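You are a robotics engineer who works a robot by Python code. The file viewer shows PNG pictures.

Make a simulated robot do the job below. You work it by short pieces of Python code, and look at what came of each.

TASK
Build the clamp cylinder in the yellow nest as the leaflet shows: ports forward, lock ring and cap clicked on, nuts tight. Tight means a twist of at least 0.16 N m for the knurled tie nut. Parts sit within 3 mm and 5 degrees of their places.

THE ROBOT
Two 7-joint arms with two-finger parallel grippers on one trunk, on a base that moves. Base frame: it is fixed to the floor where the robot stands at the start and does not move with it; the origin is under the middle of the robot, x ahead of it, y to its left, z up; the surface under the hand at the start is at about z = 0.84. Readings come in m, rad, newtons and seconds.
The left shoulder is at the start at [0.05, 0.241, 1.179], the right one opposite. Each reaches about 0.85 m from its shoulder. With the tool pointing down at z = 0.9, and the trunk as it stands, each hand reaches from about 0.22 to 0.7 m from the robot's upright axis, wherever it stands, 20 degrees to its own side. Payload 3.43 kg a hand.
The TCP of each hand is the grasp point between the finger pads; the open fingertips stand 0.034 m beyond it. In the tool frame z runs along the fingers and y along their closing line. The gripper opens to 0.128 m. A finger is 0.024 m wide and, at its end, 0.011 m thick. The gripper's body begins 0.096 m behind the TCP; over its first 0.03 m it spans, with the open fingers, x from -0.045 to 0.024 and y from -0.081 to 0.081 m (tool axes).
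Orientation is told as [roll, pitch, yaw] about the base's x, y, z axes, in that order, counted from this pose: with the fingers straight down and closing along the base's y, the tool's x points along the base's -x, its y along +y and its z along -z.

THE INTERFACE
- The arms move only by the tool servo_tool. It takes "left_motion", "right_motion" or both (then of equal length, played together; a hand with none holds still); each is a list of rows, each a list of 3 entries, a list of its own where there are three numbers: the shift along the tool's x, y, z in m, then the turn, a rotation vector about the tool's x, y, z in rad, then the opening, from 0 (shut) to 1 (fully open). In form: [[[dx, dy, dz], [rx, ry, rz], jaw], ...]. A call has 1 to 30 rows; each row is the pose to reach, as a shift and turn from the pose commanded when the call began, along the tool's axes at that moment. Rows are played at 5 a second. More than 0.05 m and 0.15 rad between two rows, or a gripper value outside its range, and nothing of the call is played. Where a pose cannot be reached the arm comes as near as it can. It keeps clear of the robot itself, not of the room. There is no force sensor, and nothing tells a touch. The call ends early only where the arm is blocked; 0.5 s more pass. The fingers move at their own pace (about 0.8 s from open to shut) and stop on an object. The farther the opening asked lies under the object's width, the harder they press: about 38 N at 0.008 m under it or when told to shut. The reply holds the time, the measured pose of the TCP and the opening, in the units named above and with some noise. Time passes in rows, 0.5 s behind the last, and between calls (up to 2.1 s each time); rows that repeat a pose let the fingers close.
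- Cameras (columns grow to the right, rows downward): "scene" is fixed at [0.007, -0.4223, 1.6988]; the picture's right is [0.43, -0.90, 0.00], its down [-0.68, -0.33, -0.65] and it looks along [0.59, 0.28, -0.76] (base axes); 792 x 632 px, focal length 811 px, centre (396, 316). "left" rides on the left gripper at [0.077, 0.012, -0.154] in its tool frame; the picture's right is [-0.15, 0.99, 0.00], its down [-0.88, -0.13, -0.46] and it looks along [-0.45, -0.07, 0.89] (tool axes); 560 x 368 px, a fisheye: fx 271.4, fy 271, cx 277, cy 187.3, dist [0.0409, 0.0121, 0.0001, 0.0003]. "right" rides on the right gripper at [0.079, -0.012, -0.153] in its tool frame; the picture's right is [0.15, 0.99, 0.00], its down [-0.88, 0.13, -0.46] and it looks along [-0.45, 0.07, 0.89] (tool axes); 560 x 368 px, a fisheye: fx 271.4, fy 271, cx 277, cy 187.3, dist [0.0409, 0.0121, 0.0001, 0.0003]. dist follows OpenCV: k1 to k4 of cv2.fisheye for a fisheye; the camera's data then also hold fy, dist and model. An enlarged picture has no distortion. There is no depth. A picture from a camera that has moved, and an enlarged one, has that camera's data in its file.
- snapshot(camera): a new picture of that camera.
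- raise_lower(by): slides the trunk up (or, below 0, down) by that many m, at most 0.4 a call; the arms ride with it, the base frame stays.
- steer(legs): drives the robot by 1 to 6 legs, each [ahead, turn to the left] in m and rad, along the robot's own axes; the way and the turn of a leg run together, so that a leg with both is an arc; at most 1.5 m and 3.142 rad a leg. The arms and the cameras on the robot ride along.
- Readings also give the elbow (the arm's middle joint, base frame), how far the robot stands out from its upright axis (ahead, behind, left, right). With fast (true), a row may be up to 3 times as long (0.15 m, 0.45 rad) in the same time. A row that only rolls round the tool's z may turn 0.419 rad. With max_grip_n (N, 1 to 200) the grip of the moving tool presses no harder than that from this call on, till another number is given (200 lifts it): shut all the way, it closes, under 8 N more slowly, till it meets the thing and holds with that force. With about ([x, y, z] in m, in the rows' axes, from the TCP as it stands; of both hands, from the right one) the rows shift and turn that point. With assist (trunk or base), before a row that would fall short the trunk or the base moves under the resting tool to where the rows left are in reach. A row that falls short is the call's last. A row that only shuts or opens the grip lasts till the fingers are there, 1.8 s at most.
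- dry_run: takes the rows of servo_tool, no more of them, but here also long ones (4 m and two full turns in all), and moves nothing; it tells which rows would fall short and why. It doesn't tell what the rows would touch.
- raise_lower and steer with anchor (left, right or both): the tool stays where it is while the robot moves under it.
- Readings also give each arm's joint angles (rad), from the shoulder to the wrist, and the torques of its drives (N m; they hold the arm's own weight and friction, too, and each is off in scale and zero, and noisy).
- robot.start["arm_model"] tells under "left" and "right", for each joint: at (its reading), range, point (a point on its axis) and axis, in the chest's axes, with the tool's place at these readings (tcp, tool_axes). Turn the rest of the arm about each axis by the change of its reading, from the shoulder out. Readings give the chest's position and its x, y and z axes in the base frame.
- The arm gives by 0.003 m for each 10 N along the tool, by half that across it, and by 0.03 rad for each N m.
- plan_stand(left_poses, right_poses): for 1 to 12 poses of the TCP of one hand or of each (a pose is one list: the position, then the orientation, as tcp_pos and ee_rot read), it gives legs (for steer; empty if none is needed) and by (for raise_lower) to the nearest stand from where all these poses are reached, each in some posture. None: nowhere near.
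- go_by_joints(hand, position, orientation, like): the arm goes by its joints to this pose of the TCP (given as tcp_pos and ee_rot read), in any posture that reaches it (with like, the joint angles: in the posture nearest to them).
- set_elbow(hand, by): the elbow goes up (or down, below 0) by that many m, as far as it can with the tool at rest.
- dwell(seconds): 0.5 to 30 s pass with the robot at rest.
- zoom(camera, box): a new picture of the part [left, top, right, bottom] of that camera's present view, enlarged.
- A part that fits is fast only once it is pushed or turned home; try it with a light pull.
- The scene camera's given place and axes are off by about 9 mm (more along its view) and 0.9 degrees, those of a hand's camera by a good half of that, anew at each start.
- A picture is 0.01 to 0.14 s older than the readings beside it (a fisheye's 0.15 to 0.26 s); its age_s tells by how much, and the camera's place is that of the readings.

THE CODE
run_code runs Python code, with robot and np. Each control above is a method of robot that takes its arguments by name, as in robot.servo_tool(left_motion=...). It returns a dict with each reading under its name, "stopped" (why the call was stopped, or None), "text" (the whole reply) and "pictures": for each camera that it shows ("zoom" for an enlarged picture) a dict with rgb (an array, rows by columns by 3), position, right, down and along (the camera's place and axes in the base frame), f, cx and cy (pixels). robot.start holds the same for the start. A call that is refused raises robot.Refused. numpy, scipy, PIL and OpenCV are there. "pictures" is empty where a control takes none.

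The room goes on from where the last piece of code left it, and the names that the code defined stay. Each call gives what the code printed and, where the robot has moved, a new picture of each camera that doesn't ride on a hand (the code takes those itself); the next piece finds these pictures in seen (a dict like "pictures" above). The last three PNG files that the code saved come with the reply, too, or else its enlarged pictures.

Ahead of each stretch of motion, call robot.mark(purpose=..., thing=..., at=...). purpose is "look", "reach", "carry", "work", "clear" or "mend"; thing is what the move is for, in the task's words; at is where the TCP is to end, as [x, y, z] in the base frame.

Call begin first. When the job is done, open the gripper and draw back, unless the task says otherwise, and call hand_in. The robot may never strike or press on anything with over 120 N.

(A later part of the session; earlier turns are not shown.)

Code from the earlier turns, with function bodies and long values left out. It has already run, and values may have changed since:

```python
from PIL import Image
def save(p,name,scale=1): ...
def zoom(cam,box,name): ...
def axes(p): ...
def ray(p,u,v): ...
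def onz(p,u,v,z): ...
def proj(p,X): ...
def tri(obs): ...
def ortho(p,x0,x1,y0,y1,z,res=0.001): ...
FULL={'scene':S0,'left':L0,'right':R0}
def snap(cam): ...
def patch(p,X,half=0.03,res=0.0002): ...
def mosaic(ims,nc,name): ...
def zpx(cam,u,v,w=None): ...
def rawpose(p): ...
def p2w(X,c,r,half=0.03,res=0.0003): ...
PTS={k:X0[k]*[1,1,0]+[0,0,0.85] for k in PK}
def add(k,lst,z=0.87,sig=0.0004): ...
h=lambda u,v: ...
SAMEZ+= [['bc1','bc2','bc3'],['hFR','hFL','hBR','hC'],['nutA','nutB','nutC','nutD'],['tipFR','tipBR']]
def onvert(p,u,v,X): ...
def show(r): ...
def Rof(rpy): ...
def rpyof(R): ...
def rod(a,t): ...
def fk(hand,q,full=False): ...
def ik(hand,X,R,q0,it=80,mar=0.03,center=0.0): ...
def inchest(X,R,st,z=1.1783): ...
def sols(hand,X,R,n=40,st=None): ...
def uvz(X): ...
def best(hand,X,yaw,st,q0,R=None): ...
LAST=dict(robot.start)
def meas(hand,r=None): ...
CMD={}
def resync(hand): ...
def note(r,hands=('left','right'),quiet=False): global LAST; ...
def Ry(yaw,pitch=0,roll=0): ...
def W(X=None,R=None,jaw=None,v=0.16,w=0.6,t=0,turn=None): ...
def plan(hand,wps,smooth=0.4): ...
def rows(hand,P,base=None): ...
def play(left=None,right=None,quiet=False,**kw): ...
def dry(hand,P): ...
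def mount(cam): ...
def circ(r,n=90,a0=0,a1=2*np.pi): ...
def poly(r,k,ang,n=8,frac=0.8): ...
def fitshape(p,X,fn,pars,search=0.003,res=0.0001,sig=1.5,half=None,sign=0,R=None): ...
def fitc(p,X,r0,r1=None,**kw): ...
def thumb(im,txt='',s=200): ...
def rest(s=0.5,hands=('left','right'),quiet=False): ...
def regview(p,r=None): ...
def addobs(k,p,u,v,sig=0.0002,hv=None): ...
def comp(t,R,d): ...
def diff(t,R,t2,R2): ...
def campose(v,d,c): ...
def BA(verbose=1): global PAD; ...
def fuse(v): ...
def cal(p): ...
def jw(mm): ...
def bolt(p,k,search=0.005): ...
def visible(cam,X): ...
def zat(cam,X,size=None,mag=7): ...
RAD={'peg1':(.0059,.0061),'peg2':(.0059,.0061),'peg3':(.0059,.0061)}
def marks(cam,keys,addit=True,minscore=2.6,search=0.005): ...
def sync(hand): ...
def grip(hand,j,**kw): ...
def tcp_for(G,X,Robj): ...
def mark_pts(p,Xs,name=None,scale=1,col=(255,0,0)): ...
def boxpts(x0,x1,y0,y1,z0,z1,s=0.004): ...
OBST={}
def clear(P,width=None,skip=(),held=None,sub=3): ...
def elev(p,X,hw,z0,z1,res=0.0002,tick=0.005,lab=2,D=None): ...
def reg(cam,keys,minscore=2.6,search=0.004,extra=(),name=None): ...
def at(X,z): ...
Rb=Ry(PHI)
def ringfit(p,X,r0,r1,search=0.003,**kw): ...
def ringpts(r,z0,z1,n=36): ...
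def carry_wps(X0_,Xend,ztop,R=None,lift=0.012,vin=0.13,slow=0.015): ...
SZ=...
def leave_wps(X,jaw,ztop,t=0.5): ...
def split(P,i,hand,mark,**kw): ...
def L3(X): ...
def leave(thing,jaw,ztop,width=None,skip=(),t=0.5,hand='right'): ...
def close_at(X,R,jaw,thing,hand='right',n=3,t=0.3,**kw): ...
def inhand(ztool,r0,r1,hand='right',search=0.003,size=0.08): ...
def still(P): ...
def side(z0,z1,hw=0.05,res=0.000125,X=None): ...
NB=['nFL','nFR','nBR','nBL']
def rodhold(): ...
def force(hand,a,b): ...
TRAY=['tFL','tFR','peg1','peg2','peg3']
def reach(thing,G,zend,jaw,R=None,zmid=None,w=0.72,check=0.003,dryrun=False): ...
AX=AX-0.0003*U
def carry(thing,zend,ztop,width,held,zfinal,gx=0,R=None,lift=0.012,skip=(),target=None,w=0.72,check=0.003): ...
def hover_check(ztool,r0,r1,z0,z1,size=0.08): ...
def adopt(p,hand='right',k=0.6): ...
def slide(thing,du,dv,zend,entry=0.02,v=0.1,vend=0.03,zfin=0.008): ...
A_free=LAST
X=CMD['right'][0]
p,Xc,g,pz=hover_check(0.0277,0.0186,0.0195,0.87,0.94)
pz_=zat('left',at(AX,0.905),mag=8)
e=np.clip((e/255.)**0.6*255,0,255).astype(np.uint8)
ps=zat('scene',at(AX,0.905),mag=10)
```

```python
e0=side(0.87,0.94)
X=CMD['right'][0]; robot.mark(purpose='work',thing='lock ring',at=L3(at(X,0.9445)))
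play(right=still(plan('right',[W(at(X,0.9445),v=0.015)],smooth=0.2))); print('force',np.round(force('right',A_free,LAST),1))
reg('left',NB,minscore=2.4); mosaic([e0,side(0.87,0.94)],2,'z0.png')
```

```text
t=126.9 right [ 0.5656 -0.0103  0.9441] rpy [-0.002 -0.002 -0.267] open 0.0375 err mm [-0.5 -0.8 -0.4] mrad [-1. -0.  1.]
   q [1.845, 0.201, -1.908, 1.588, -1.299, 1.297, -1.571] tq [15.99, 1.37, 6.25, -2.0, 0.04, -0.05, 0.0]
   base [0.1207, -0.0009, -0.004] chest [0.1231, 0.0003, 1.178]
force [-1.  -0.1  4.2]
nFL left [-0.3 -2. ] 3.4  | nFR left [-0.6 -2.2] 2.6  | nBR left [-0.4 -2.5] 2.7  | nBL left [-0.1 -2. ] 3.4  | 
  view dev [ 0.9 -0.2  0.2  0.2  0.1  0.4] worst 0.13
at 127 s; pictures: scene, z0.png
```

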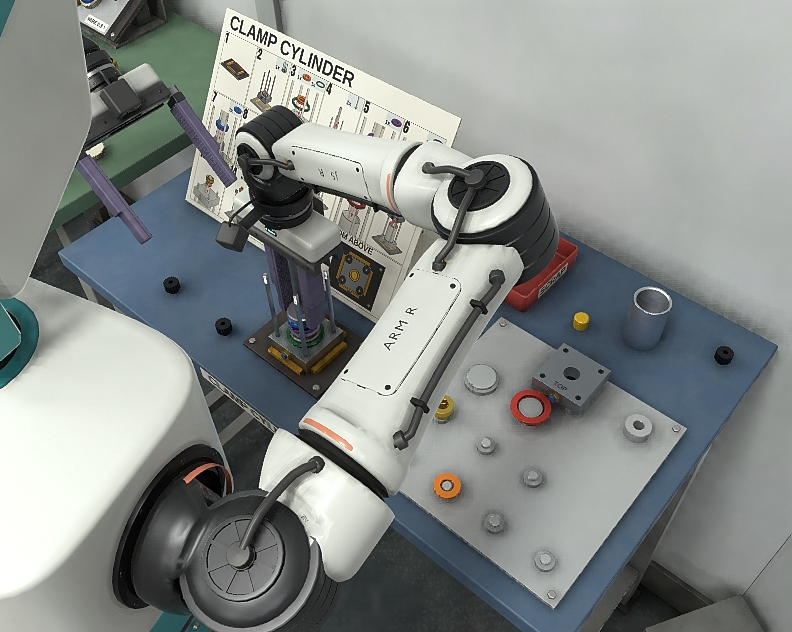

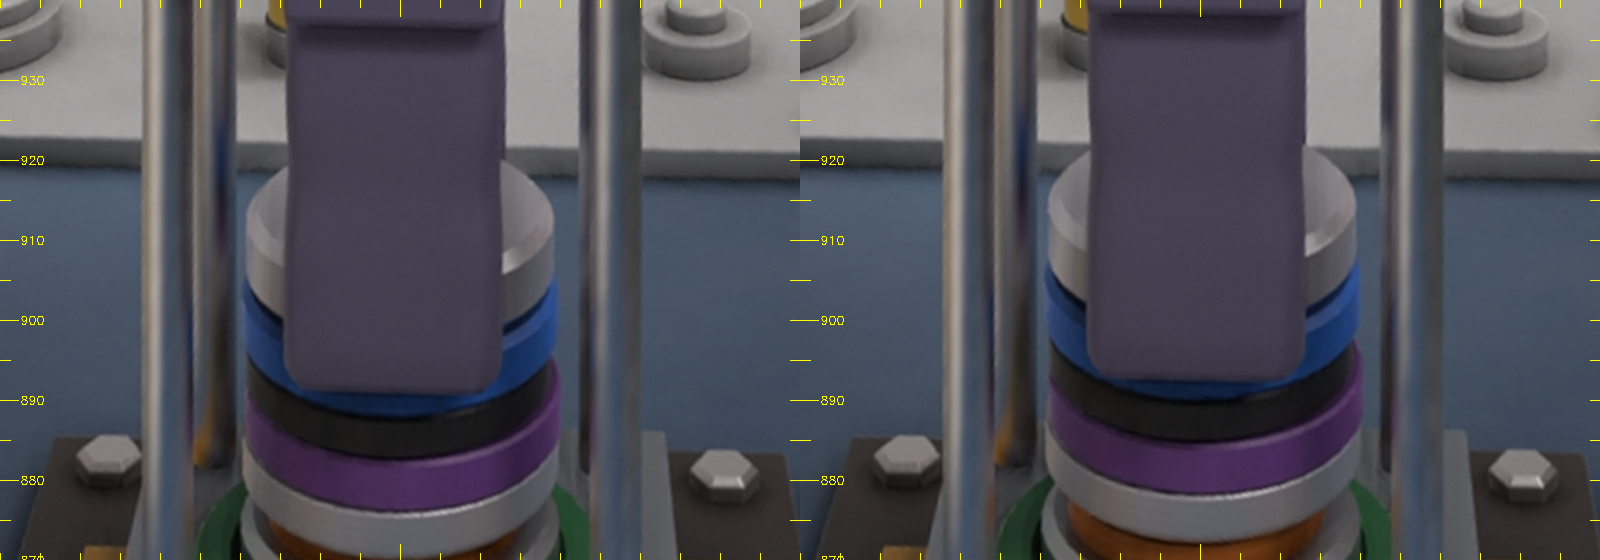

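```python
rest(0.5,('right',)); reg('left',NB,minscore=2.4); e0=side(0.865,0.935); print('force',np.round(force('right',A_free,LAST),1))
X=CMD['right'][0]; robot.mark(purpose='work',thing='lock ring',at=L3(at(X,0.9402)))
play(right=still(plan('right',[W(at(X,0.9400),v=0.015)],smooth=0.2))); print('force',np.round(force('right',A_free,LAST),1))
reg('left',NB,minscore=2.4); mosaic([e0,side(0.865,0.935)],2,'z0.png')
```

```text
t=127.4 right [ 0.5657 -0.0104  0.9444] rpy [-0.002 -0.002 -0.269] open 0.0375 err mm [-0.4 -0.9 -0.1] mrad [-1. -0. -1.]
   q [1.845, 0.201, -1.908, 1.588, -1.299, 1.297, -1.571] tq [15.47, 0.88, 6.31, -2.5, 0.07, 0.0, -0.06]
   base [0.1207, -0.0009, -0.004] chest [0.1231, 0.0003, 1.178]
nFL left [-0.2 -1.6] 3.4  | nFR left [-0.5 -1.6] 2.6  | nBR left [-0.4 -1.9] 2.6  | nBL left [-0.1 -1.5] 3.4  | 
  view dev [ 0.7 -0.1  0.1  0.2 -0.   0.4] worst 0.14
force [-1.   0.1  3.4]
t=128.3 right [ 0.5651 -0.0092  0.9394] rpy [-0.002 -0.004 -0.269] open 0.0375 err mm [-1.   0.3 -0.6] mrad [-2. -2. -1.]
   q [1.841, 0.197, -1.911, 1.587, -1.304, 1.292, -1.569] tq [13.53, 1.19, 5.39, -2.06, -0.02, -0.26, -0.1]
   base [0.1207, -0.0009, -0.004] chest [0.1229, 0.0003, 1.1781]
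force [-0.3  0.8 -1.3]
nFL left [-0.2 -1.7] 3.3  | nFR left [-0.6 -1.8] 2.5  | nBR left [-0.5 -2.1] 2.7  | nBL left [-0.1 -1.7] 3.5  | 
  view dev [ 0.8 -0.1  0.1  0.   0.1  0.5] worst 0.19
at 128 s; pictures: scene, z0.png
```

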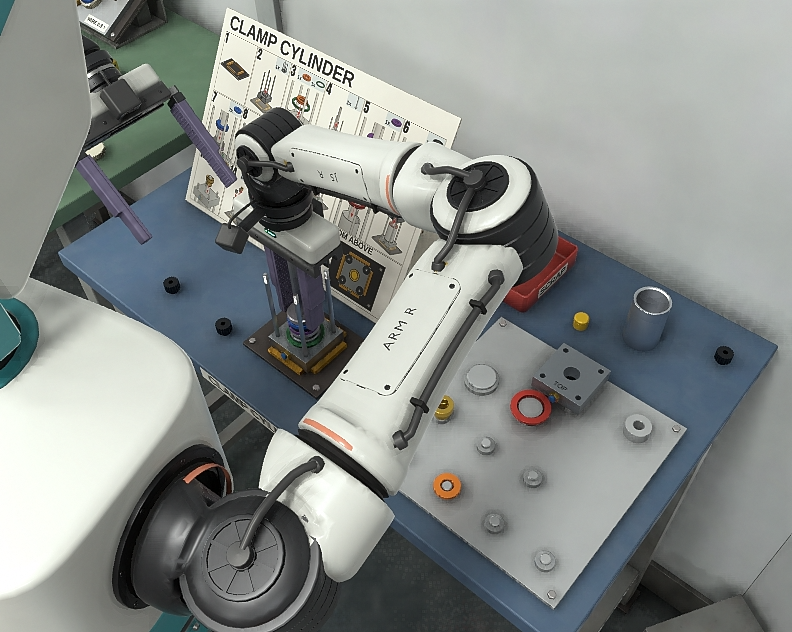

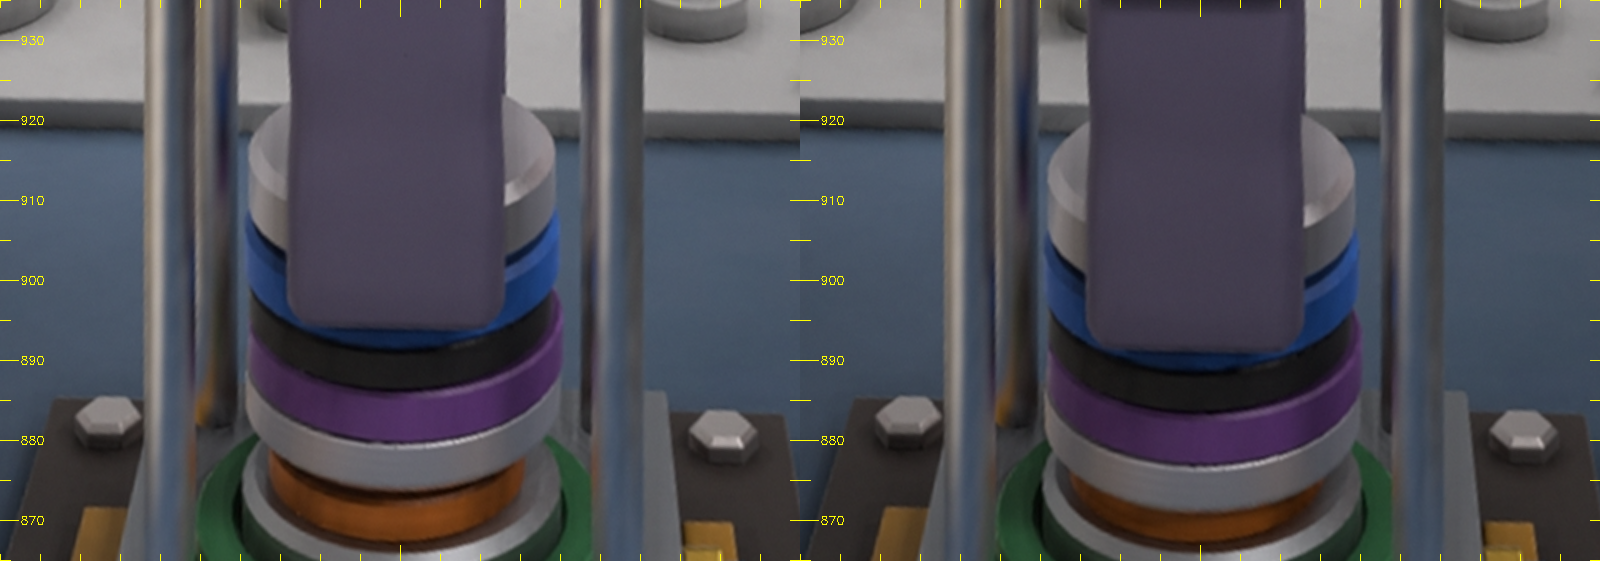

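```python
leave('lock ring',jw(46),1.068,skip=('rod',))
reg('left',NB,minscore=2.4); e1=side(0.865,0.935); snap('right'); i1=zat('right',at(AX,0.9),size=0.08)['rgb']
G=PTS['orA']; reach('orange bumper ring',G,0.892,jw(42))
p=reg('right',TRAY,minscore=2.4); print(p['tcp'][0],rpyof(p['tcp'][1])); pz=zat('right',G,size=0.08); Xc,r_,s,im=ringfit(pz,at(G,0.8573),0.0154,0.0163); print(Xc,r_,s)
mosaic([i1,e1,pz['rgb'],im],2,'z0.png')
```

```text
clearance mm: {'tie-1-1': (10.2, 1.0), 'tie-1+1': (10.5, 2.0), 'tie+1-1': (11.7, 3.3), 'tie+1+1': (11.5, 3.3)} rows 10
t=130.7 right [ 0.5678 -0.0111  1.0673] rpy [-0.001  0.003 -0.266] open 0.0464 err mm [ 1.7 -1.6 -0.7] mrad [1. 4. 2.]
   q [2.021, 0.206, -1.761, 1.491, -1.122, 1.524, -1.646] tq [14.62, 1.73, 5.51, -2.71, 0.09, -0.02, 0.0]
   base [0.1207, -0.0009, -0.004] chest [0.1226, -0.0006, 1.1793]
nFL left [-0.2 -1.5] 3.5  | nFR left [-0.3 -1.8] 2.6  | nBR left [-0.2 -1.9] 2.5  | nBL left [ 0.1 -1.6] 3.4  | 
  view dev [ 0.6 -0.2  0.2  0.4 -0.1  0.5] worst 0.12
clearance mm: {'rod': (15.0, 0.3), 'table': (18.0, 12.0)} rows 14
t=133.6 right [ 0.4429 -0.2669  0.8918] rpy [ 0.001  0.002 -0.267] open 0.0434 err mm [-1.  -1.4 -0.2] mrad [1. 2. 2.]
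   q [1.847, 1.175, -2.091, 2.33, -1.676, 1.306, -1.735] tq [8.3, -2.26, 4.7, 0.01, 0.01, -0.1, -0.06]
   base [0.1207, -0.0009, -0.004] chest [0.1238, -0.0001, 1.1812]
tFL right [ 0.7 -0.5] 3.3  | tFR right [ 0.4 -1.6] 2.7  | peg1 right [ 0.7 -0.8] 2.7  | peg2 right [ 0.9 -1. ] 3.2  | peg3 right [ 2.2 -0.7] 1.4 skip | 
  view dev [ 0.4  1.   0.9 -0.4 -0.2 -0.7] worst 0.21
[ 0.4427 -0.2658  0.8909] [ 0.0014  0.0018 -0.2663]
[ 0.4439 -0.2657  0.8573] 0.015899999999999997 3.292724250862066
at 134 s; pictures: scene, z0.png
```

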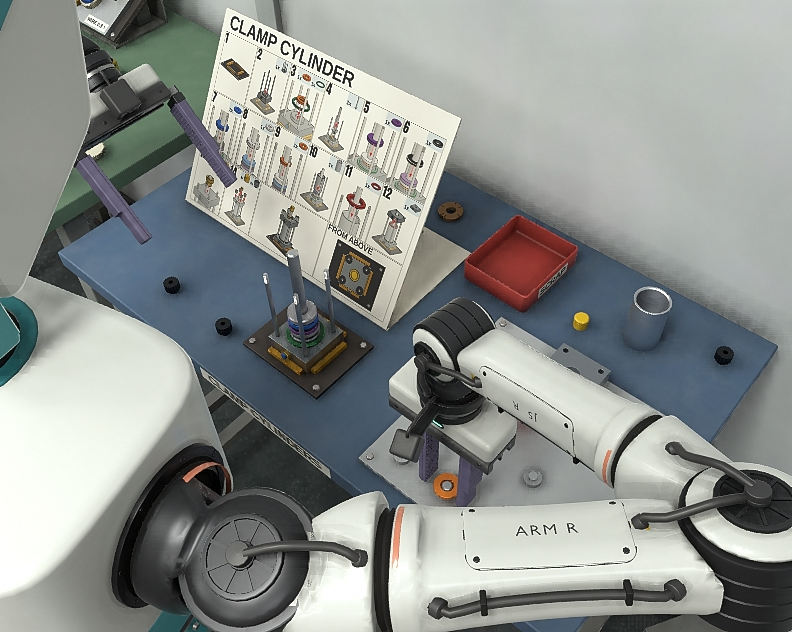

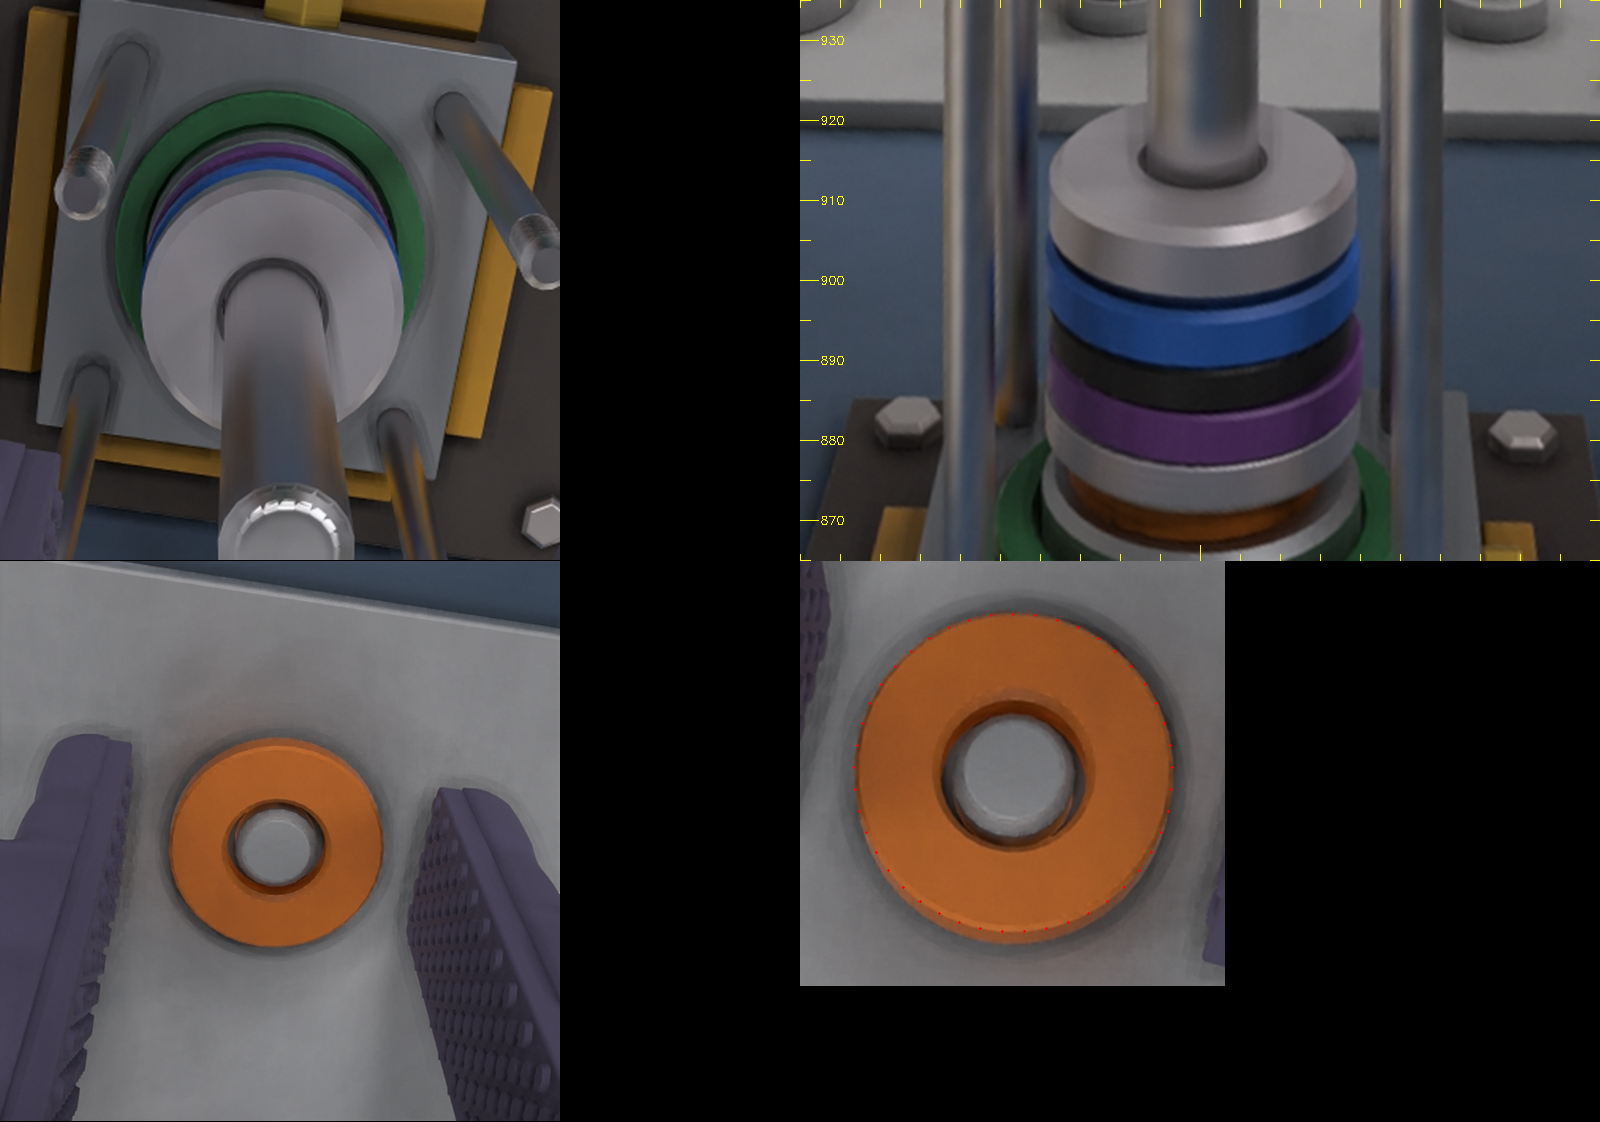

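```python
adopt(p,k=1)
close_at(at(Xc,0.8868),Rb,jw(37),'orange bumper ring')
Xc,g,pz,im=inhand(0.0293,0.0154,0.0163); assert 0.028<LAST['right_opening']<0.033
carry('orange bumper ring',1.060,1.075,0.03,ringpts(0.016,0.029,0.035),0.949,gx=g[0])
p,Xc,g,pz=hover_check(0.0293,0.0154,0.0163,0.99,1.06)
```

```text
t=135.2 right [ 0.4446 -0.2655  0.8884] rpy [-0.001  0.004 -0.275] open 0.031 err mm [0.7 0.2 1.6] mrad [ 0.  4. -6.]
   q [1.836, 1.168, -2.094, 2.323, -1.686, 1.297, -1.723] tq [8.56, -1.89, 4.76, 0.05, 0.04, -0.07, -0.05]
   base [0.1207, -0.0009, -0.004] chest [0.1238, -0.0001, 1.1812]
held [ 0.4448 -0.2657  0.8587] r 0.016 score 3.0 in tool mm [-0.1 -0.2 29.3]
clearance mm: {'rod': (10.0, 14.0), 'table': (14.2, 0.0)} rows 16
t=138.5 right [ 0.5682 -0.0101  1.0594] rpy [ 0.001  0.002 -0.275] open 0.031 err mm [ 1.9 -0.4 -0.6] mrad [ 2.  2. -6.]
   q [2.012, 0.211, -1.768, 1.501, -1.131, 1.51, -1.634] tq [14.02, 1.7, 5.51, -2.75, 0.0, -0.14, -0.02]
   base [0.1207, -0.0009, -0.004] chest [0.1228, 0.001, 1.1781]
nFL right [-0.  -0.8] 5.1  | nFR right [-0.1 -0.3] 4.1  | nBR right [-0.5 -0.3] 4.0  | nBL right [-0.8 -0.7] 2.7 skip | 
  view dev [-0.2  0.2 -0.8 -0.2 -0.6 -0. ] worst 0.19
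tcp [ 0.5685 -0.0099  1.0602] [ 0.0012  0.0014 -0.275 ]
held [ 0.5685 -0.0101  1.0309] r 0.016 score 3.3 in tool mm [-0.1 -0.2 29.3]
off uv [2.2 0.2]
nFL left [-0.2 -1.6] 3.5  | nFR left [-0.5 -1.9] 2.7  | nBR left [-0.4 -2.1] 2.5  | nBL left [-0.1 -1.6] 3.3  | 
  view dev [ 0.7 -0.1  0.2  0.2  0.1  0.5] worst 0.14
at 139 s; pictures: scene, z0.png
```

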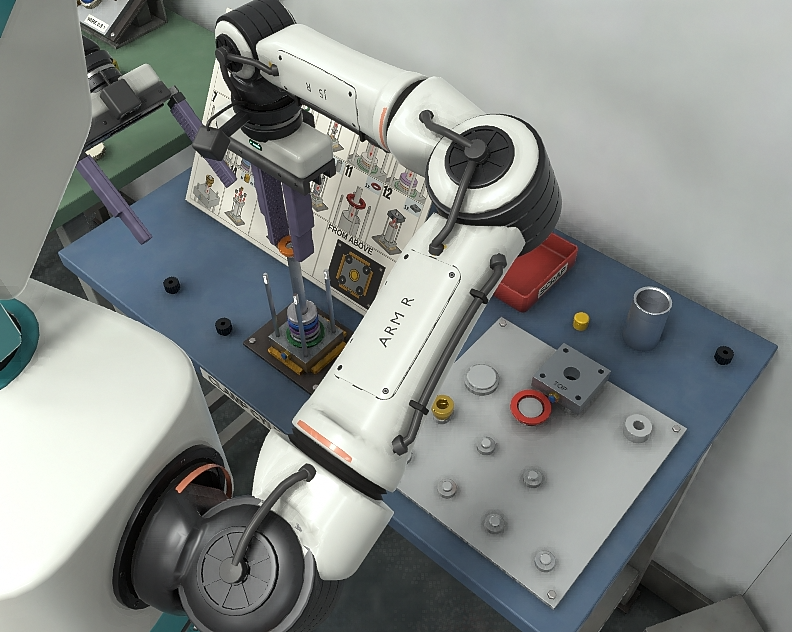

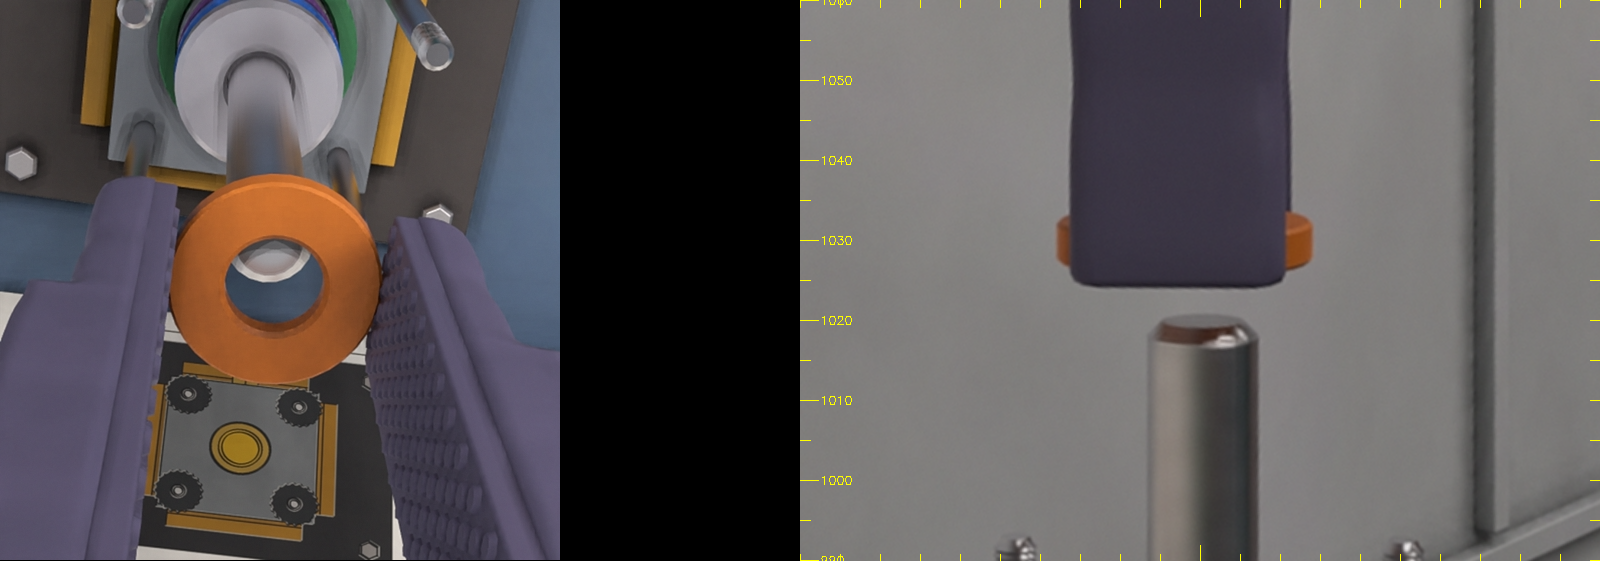

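```python
adopt(p,k=1); slide('orange bumper ring',-0.0022,-0.0002,0.9490)
p,Xc,g,pz=hover_check(0.0293,0.0154,0.0163,0.87,0.94)
pt=cal(SZ['tube'])
Xb,par,s,ib=fitshape(pt,onz(pt,525,450,0.8402),lambda r:circ(r,60,np.radians(95),np.radians(265)),[(r,) for r in np.arange(0.022,0.027,0.0002)],search=0.005,res=0.0002); print('bottom',Xb,par,s)
top=onvert(pt,581,271,Xb); Xt2,rt,s,it=ringfit(pt,top,0.0225,0.026,search=0.002); print(top,Xt2,rt,s)
Xcb,par,s,ic=fitshape(pt,onz(pt,228,390,0.8402),lambda r:circ(r,60,np.radians(95),np.radians(265)),[(r,) for r in np.arange(0.009,0.0115,0.0002)],search=0.004); print('cap bottom',Xcb,par,s,onvert(pt,234,355,Xcb))
mosaic([thumb(i,'',400) for i in(ib,it,ic)],3,'m0.png')
```

```text
t=141.4 right [ 0.5663 -0.0107  0.9501] rpy [-0.001  0.004 -0.275] open 0.031 err mm [-0.  -1.2  1.1] mrad [-1.  3. -0.]
   q [1.85, 0.202, -1.897, 1.583, -1.29, 1.309, -1.569] tq [13.83, 0.21, 5.29, -2.29, -0.02, -0.14, -0.06]
   base [0.1207, -0.0009, -0.004] chest [0.121, 0.0005, 1.1785]
force [-0.4  0.6 -1. ]
nFL right [-0.2 -0.6] 4.9  | nFR right [-0.3 -0.9] 4.3  | nBR right [-0.1 -1. ] 4.3  | nBL right [-2.6 -2.9] 0.6 skip | 
  view dev [ 0.1  1.1  0.5 -0.9 -1.4  0.3] worst 0.12
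tcp [ 0.5665 -0.0096  0.9496] [-0.0001  0.0026 -0.2753]
held [ 0.5669 -0.0099  0.9203] r 0.0157 score 2.2 in tool mm [-0.5 -0.2 29.3]
off uv [ 0.6 -0. ]
nFL left [-0.2 -2. ] 3.6  | nFR left [-0.6 -2.1] 2.6  | nBR left [-0.5 -2.4] 2.6  | nBL left [-0.1 -1.9] 3.5  | 
  view dev [ 0.8 -0.2  0.1  0.   0.2  0.5] worst 0.19
bottom [ 0.7695 -0.4114  0.8402] (np.float64(0.023999999999999987),) 1.5047513477838703
[ 0.7695 -0.4114  0.9127] [ 0.7695 -0.4112  0.9127] 0.02409999999999999 5.865046095784835
cap bottom [ 0.754  -0.3314  0.8402] (np.float64(0.010000000000000002),) 2.914367644416437 [ 0.754  -0.3314  0.856 ]
at 141 s; pictures: scene, z0.png, m0.png
```

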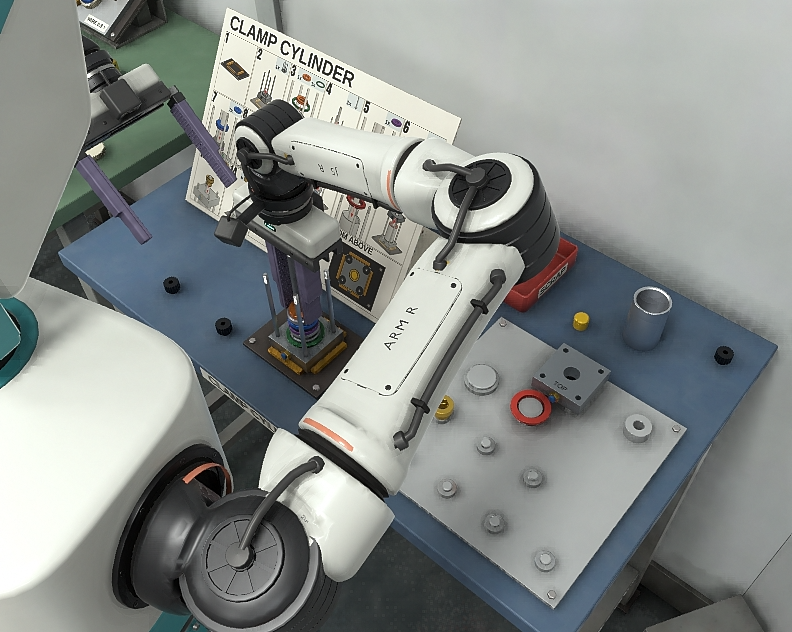

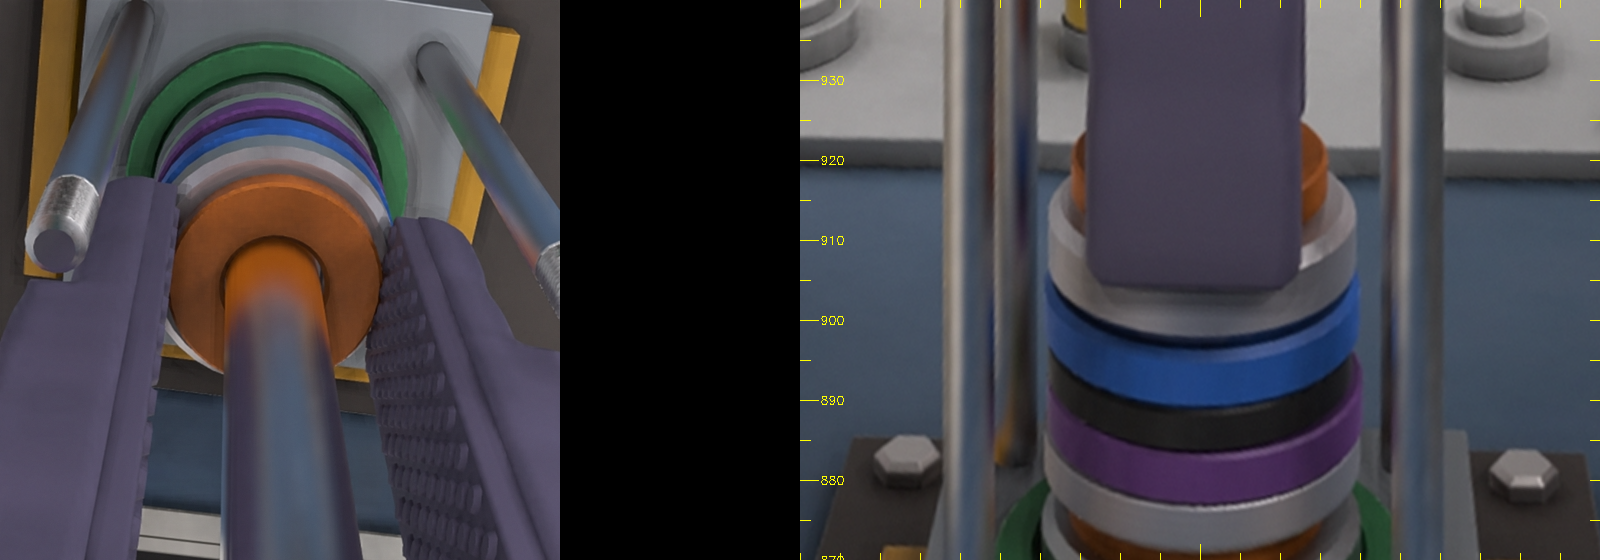

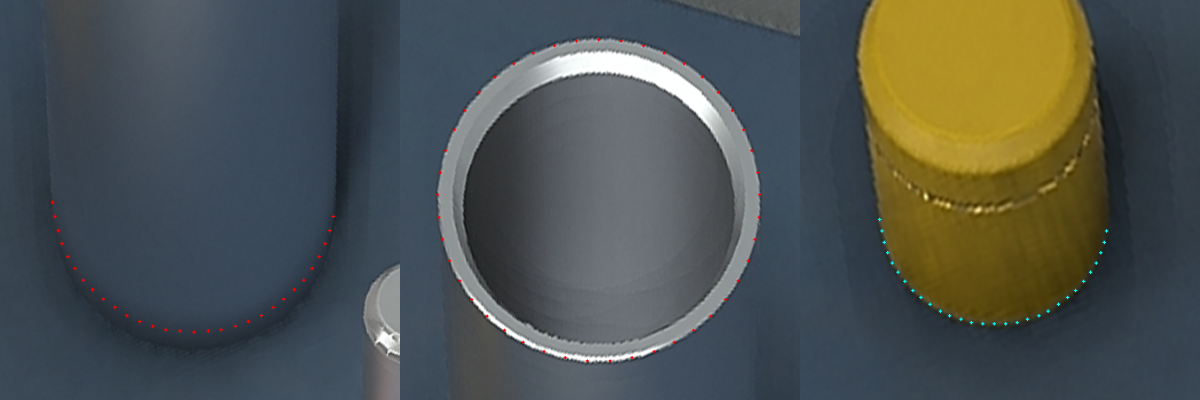

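```python
leave('orange bumper ring',jw(40),1.068,skip=('rod',))
reg('left',NB,minscore=2.4); e1=side(0.87,0.94)
TB=np.array([0.7675,-0.4112,0.915]); OBST['tube']=(TB[0],TB[1],0.0245,0.916)
X=CMD['right'][0]; Xs=at(TB,0.99)-[0.10,0,0]
robot.mark(purpose='reach',thing='cylinder tube',at=L3(at(TB,0.99)))
P=plan('right',[W(X+0.2*at(Xs-X,0)+[0,0,0.003],Rb,v=0.2),W(Xs,Rb,jw(64),v=0.22)]); assert clear(P)>0.005; play(right=P)
r=robot.steer(legs=[[0.10,0.0]],anchor='left'); print(r['text']); note(r,quiet=True)
rest(1.5)
for hd in('left','right'): resync(hd)
for c in FULL: snap(c)
mosaic([e1,FULL['left']['rgb'],FULL['right']['rgb']],2,'z0.png')
```

```text
clearance mm: {'tie-1-1': (10.3, 2.0), 'tie-1+1': (10.9, 2.7), 'tie+1-1': (11.7, 2.3), 'tie+1+1': (11.0, 1.0)} rows 9
t=143.8 right [ 0.566  -0.0116  1.0677] rpy [-0.001  0.004 -0.275] open 0.0396 err mm [-0.3 -2.1 -0.3] mrad [-1.  3. -0.]
   q [2.026, 0.215, -1.761, 1.503, -1.121, 1.522, -1.635] tq [13.73, 0.75, 5.29, -3.32, -0.02, -0.11, -0.04]
   base [0.1207, -0.0009, -0.004] chest [0.1212, 0.0005, 1.178]
nFL left [ 0.3 -0.2] 3.6  | nFR left [0.1 0.3] 2.7  | nBR left [-0.1  0.1] 2.5  | nBL left [0.1 0. ] 3.3  | 
  view dev [ 0.7 -0.2  0.1  0.1  0.   0.4] worst 0.23
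clearance mm: {'rod': (14.8, 0.3)} rows 12
t=147.1 right [ 0.6672 -0.4109  0.9927] rpy [ 0.    -0.001 -0.273] open 0.064 err mm [-0.3  0.3  2.7] mrad [-0. -1. -4.]
   q [1.887, 0.89, -1.941, 1.197, -1.344, 1.531, -2.606] tq [14.6, -3.35, 5.47, -2.06, 0.08, 0.01, -0.08]
   base [0.1207, -0.0009, -0.004] chest [0.1222, -0.0, 1.1756]
t: 149.7
left_tcp_pos: [0.5944, 0.1748, 1.0296]
left_ee_rot: [0.0, -0.821, -1.84]
left_opening: 0.1265
left_joint angles: [1.524, 1.211, -1.468, 1.93, -0.81, 1.292, 1.932]
left_joint torques: [8.75, -1.05, 7.08, 0.37, 0.69, -0.1, 0.15]
left_elbow: [0.3999, 0.5231, 1.1694]
right_tcp_pos: [0.7699, -0.4116, 0.9916]
right_ee_rot: [-0.002, 0.0, -0.273]
right_opening: 0.064
right_joint angles: [1.887, 0.89, -1.941, 1.196, -1.344, 1.532, -2.606]
right_joint torques: [14.41, -2.98, 5.41, -1.71, 0.02, -0.07, -0.03]
right_elbow: [0.4729, -0.4691, 1.2346]
trunk travel left (down, up): [-0.347, 0.054]
robot x, y, heading: [0.222, 0.0001, 0.0]
stands out: [0.594, 0.28, 0.588, 0.537]
chest position: [0.2235, -0.0001, 1.1762]
chest axes: [[1.0, -0.0014, -0.0004], [0.0014, 1.0, 0.0], [0.0004, 0.0, 1.0]]
t=151.2 left [0.594  0.1748 1.0297] rpy [ 0.    -0.821 -1.84 ] open 0.1265 err mm [ 1.4  0.7 -1.6] mrad [-1.  0.  0.]
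   q [1.524, 1.211, -1.468, 1.929, -0.808, 1.292, 1.93] tq [9.46, -0.75, 6.98, 0.49, 0.61, -0.24, 0.19]
t=151.2 right [ 0.7694 -0.4116  0.9917] rpy [ 0.    -0.001 -0.273] open 0.064 err mm [101.9  -0.4   1.7] mrad [-0. -1. -4.]
   q [1.887, 0.89, -1.941, 1.197, -1.344, 1.532, -2.606] tq [14.34, -2.96, 5.47, -1.86, 0.01, -0.04, -0.06]
   base [0.2219, 0.0001, 0.0] chest [0.223, -0.0001, 1.1762]
at 151 s; pictures: scene, z0.png
```

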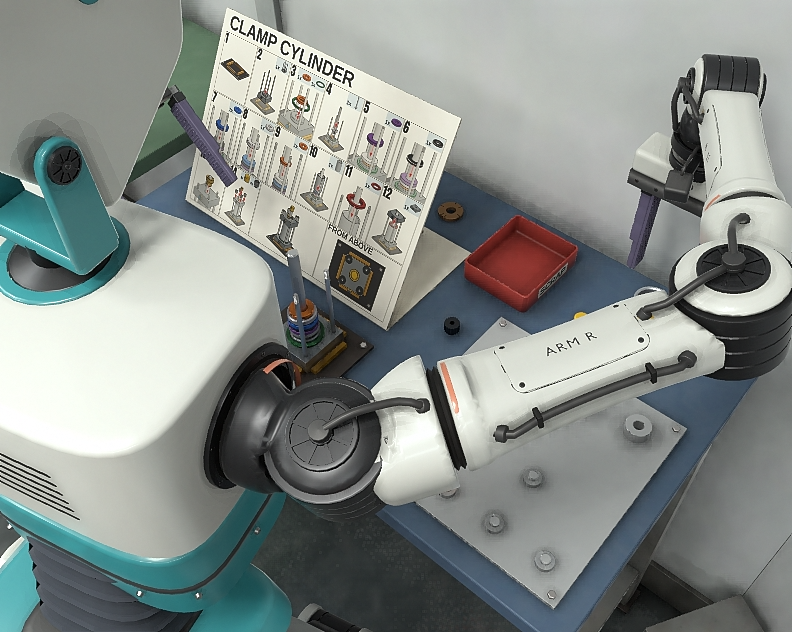

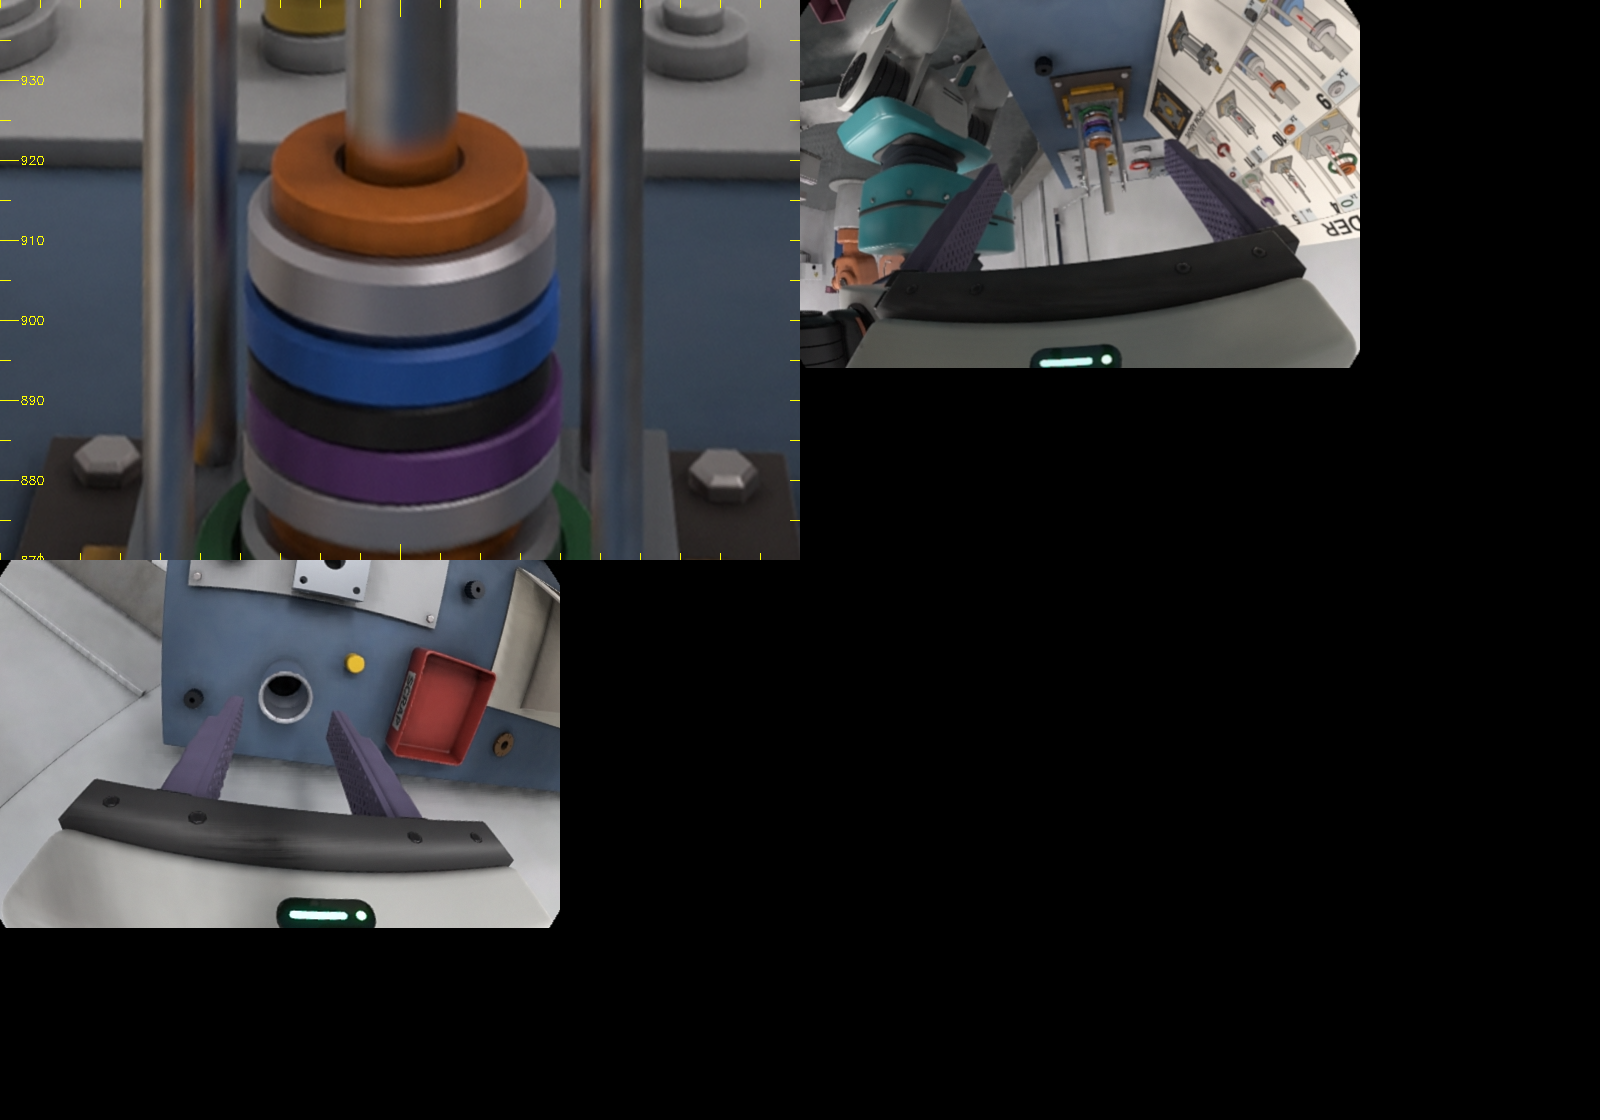

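```python
ims=[]
def obsc(k,p,X,r0,r1,search=0.004,sig=0.00025,**kw):
    Xc,par,s,im=fitc(p,X,r0,r1,search=search,**kw); print(k,p['cam'],Xc,round(par[0],4),round(s,1)); PTS.setdefault(k,Xc.copy()); addobs(k,p,*proj(p,Xc)[0],sig=sig); ims.append(thumb(im,k+p['cam'][0])); return Xc
def obsb(k,p,sig=0.00025):
    X,par,s,im=bolt(p,k); print(k,p['cam'],X,round(s,1)); addobs(k,p,*proj(p,X)[0],sig=sig); ims.append(thumb(im,k+p['cam'][0]))
PTS['tBR']=onz(cal(SZ['rod']),524,466,0.8486); PTS['tBL']=PTS['tFL']+PTS['tBR']-PTS['tFR']; PTS['hBL']=PTS['hFL']+PTS['hBR']-PTS['hFR']; SAMEZ[4].append('hBL')
obsb('tBR',cal(SZ['rod'])); obsb('tBL',zat('scene',PTS['tBL']))
for k in('tBR','tBL'): obsb(k,zat('right',PTS[k]))
for k in('hBR','hBL','hFR','hFL'): obsc(k,cal(SZ['head']),PTS[k],0.003,0.004,search=0.003)
for k in('hBR','hBL'): obsc(k,zat('right',PTS[k]),PTS[k],0.003,0.004,search=0.003)
obsc('tubetop',cal(SZ['tube']),TB,0.0235,0.0245); obsc('tubetop',zat('right',TB,size=0.08),TB,0.0235,0.0245)
obsc('cap',cal(SZ['tube']),[0.754,-0.3314,0.856],0.0078,0.0088); obsc('cap',zat('right',PTS['cap']),PTS['cap'],0.0078,0.0088)
obsc('nutD',zat('right',PTS['nutD']),PTS['nutD'],0.0025,0.0036)
Xn=np.array([0.667,-0.178,0.859]); obsc('nutC',zat('scene',Xn),Xn,0.0025,0.0036); obsc('nutC',zat('right',Xn),Xn,0.0025,0.0036)
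mosaic(ims,6,'m0.png')
```

```text
tBR scene [ 0.6373 -0.4876  0.8486] 2.8
tBL scene [ 0.7075 -0.2362  0.8486] 3.2
tBR right [ 0.6371 -0.4872  0.8486] 3.6
tBL right [ 0.7068 -0.2354  0.8486] 5.1
hBR scene [ 0.6626 -0.3811  0.874 ] 0.0037 4.5
hBL scene [ 0.6764 -0.3309  0.874 ] 0.0037 4.5
hFR scene [ 0.6123 -0.3672  0.874 ] 0.0037 4.4
hFL scene [ 0.6262 -0.317   0.874 ] 0.0037 4.5
hBR right [ 0.6626 -0.3805  0.874 ] 0.0039 5.9
hBL right [ 0.6766 -0.3304  0.874 ] 0.0038 5.4
tubetop scene [ 0.7672 -0.4113  0.915 ] 0.024 5.8
tubetop right [ 0.7666 -0.411   0.915 ] 0.0241 5.6
cap scene [ 0.7548 -0.3307  0.856 ] 0.0087 2.4
cap right [ 0.754  -0.3299  0.856 ] 0.0088 2.6
nutD right [ 0.7709 -0.5169  0.8591] 0.0033 3.3
nutC scene [ 0.6702 -0.1762  0.859 ] 0.0034 3.3
nutC right [ 0.6706 -0.1757  0.859 ] 0.0033 4.4
at 151 s; pictures: m0.png
```

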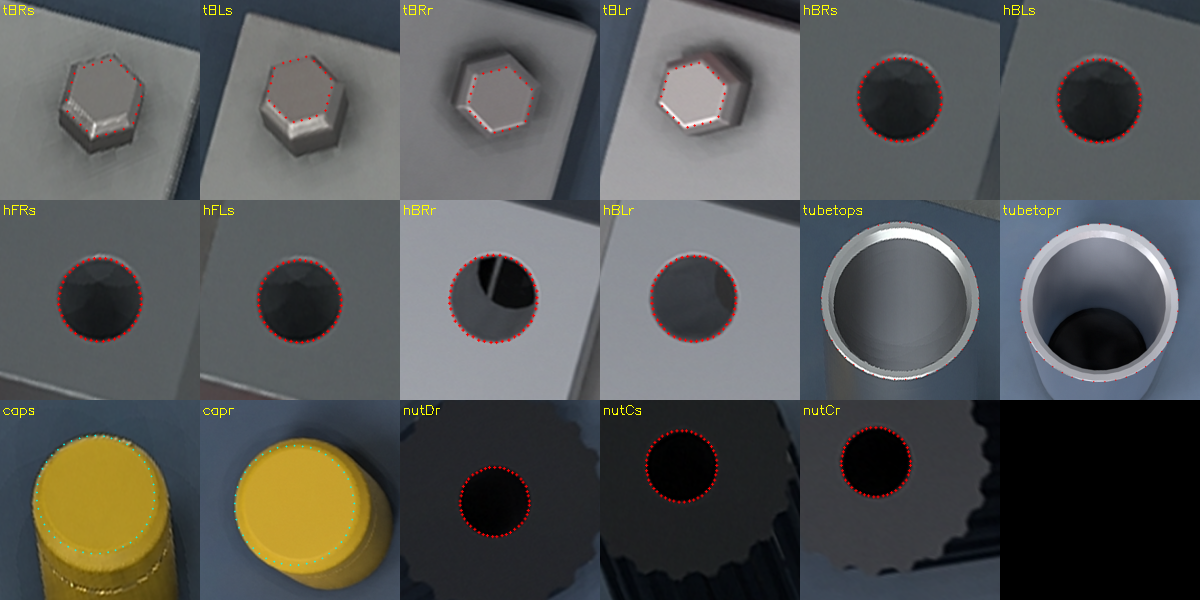

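```python
for k,X in dict(tBR=(0.6372,-0.4874,0.8486),tBL=(0.7071,-0.2358,0.8486),hBR=(0.6626,-0.3809,0.874),hBL=(0.6765,-0.3307,0.874),hFR=(0.6123,-0.3671,0.874),hFL=(0.6262,-0.3169,0.874),nutC=(0.6704,-0.176,0.859),nutD=(0.7709,-0.5168,0.859),cap=(0.7538,-0.3313,0.856),tubetop=(0.7669,-0.4111,0.915)).items(): PTS[k]=np.array(X)
for k in('hBR','hBL','hFR','hFL'): RAD[k]=(0.0036,0.0039)
for k in('nutA','nutB','nutC','nutD'): RAD[k]=(0.0032,0.0034)
BACK=['tBL','tBR','hBR','hBL','nutD','nutC']; TRAY+=['tBL','tBR']
p=reg('right',BACK); adopt(p,k=1); TB=PTS['tubetop']
robot.mark(purpose='reach',thing='cylinder tube',at=L3(at(TB,0.911)))
P=still(plan('right',[W(at(TB,0.962),Rb,jw(60),v=0.1),W(at(TB,0.92),v=0.1),W(at(TB,0.912),v=0.04)])); assert clear(P)>0.003; play(right=P)
p=reg('right',BACK); print(p['tcp'][0],rpyof(p['tcp'][1])); pz=zat('right',TB,size=0.09); Xc,r_,s,im=ringfit(pz,TB,0.0236,0.0245); print(Xc,r_,s)
mosaic([pz['rgb'],im],2,'z0.png')
```

```text
tBL right [-0.3  0.3] 4.9  | tBR right [-0.1  0.2] 3.7  | hBR right [0.  0.4] 5.7  | hBL right [0.1 0.3] 5.6  | nutD right [ 0.1 -0.1] 3.3  | nutC right [0.2 0.3] 4.6  | 
  view dev [-0.1 -0.2  0.2  0.4  0.6 -1.1] worst 0.31
clearance mm: {'tube': (5.4, 3.0)} rows 8
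t=152.8 right [ 0.7664 -0.4107  0.9118] rpy [-0.002  0.    -0.271] open 0.0597 err mm [-0.5  0.4 -0.2] mrad [-2.  1. -2.]
   q [1.738, 0.901, -1.953, 1.222, -1.386, 1.374, -2.59] tq [14.19, -1.17, 5.44, -1.52, -0.01, -0.1, -0.04]
   base [0.2219, 0.0001, 0.0] chest [0.223, 0.0007, 1.176]
tBL right [-1.5 -0. ] 4.7  | hBL right [-0.9  0.2] 5.6  | nutD right [-1.2  0.8] 3.7  | nutC right [-1.  -0.8] 4.1  | 
  view dev [-1.2  0.5 -1.1 -0.6 -0.1 -0. ] worst 0.26
[ 0.7677 -0.4105  0.9129] [-0.0014 -0.0001 -0.271 ]
[ 0.7665 -0.411   0.915 ] 0.023999999999999997 5.114170753343097
at 153 s; pictures: scene, z0.png
```

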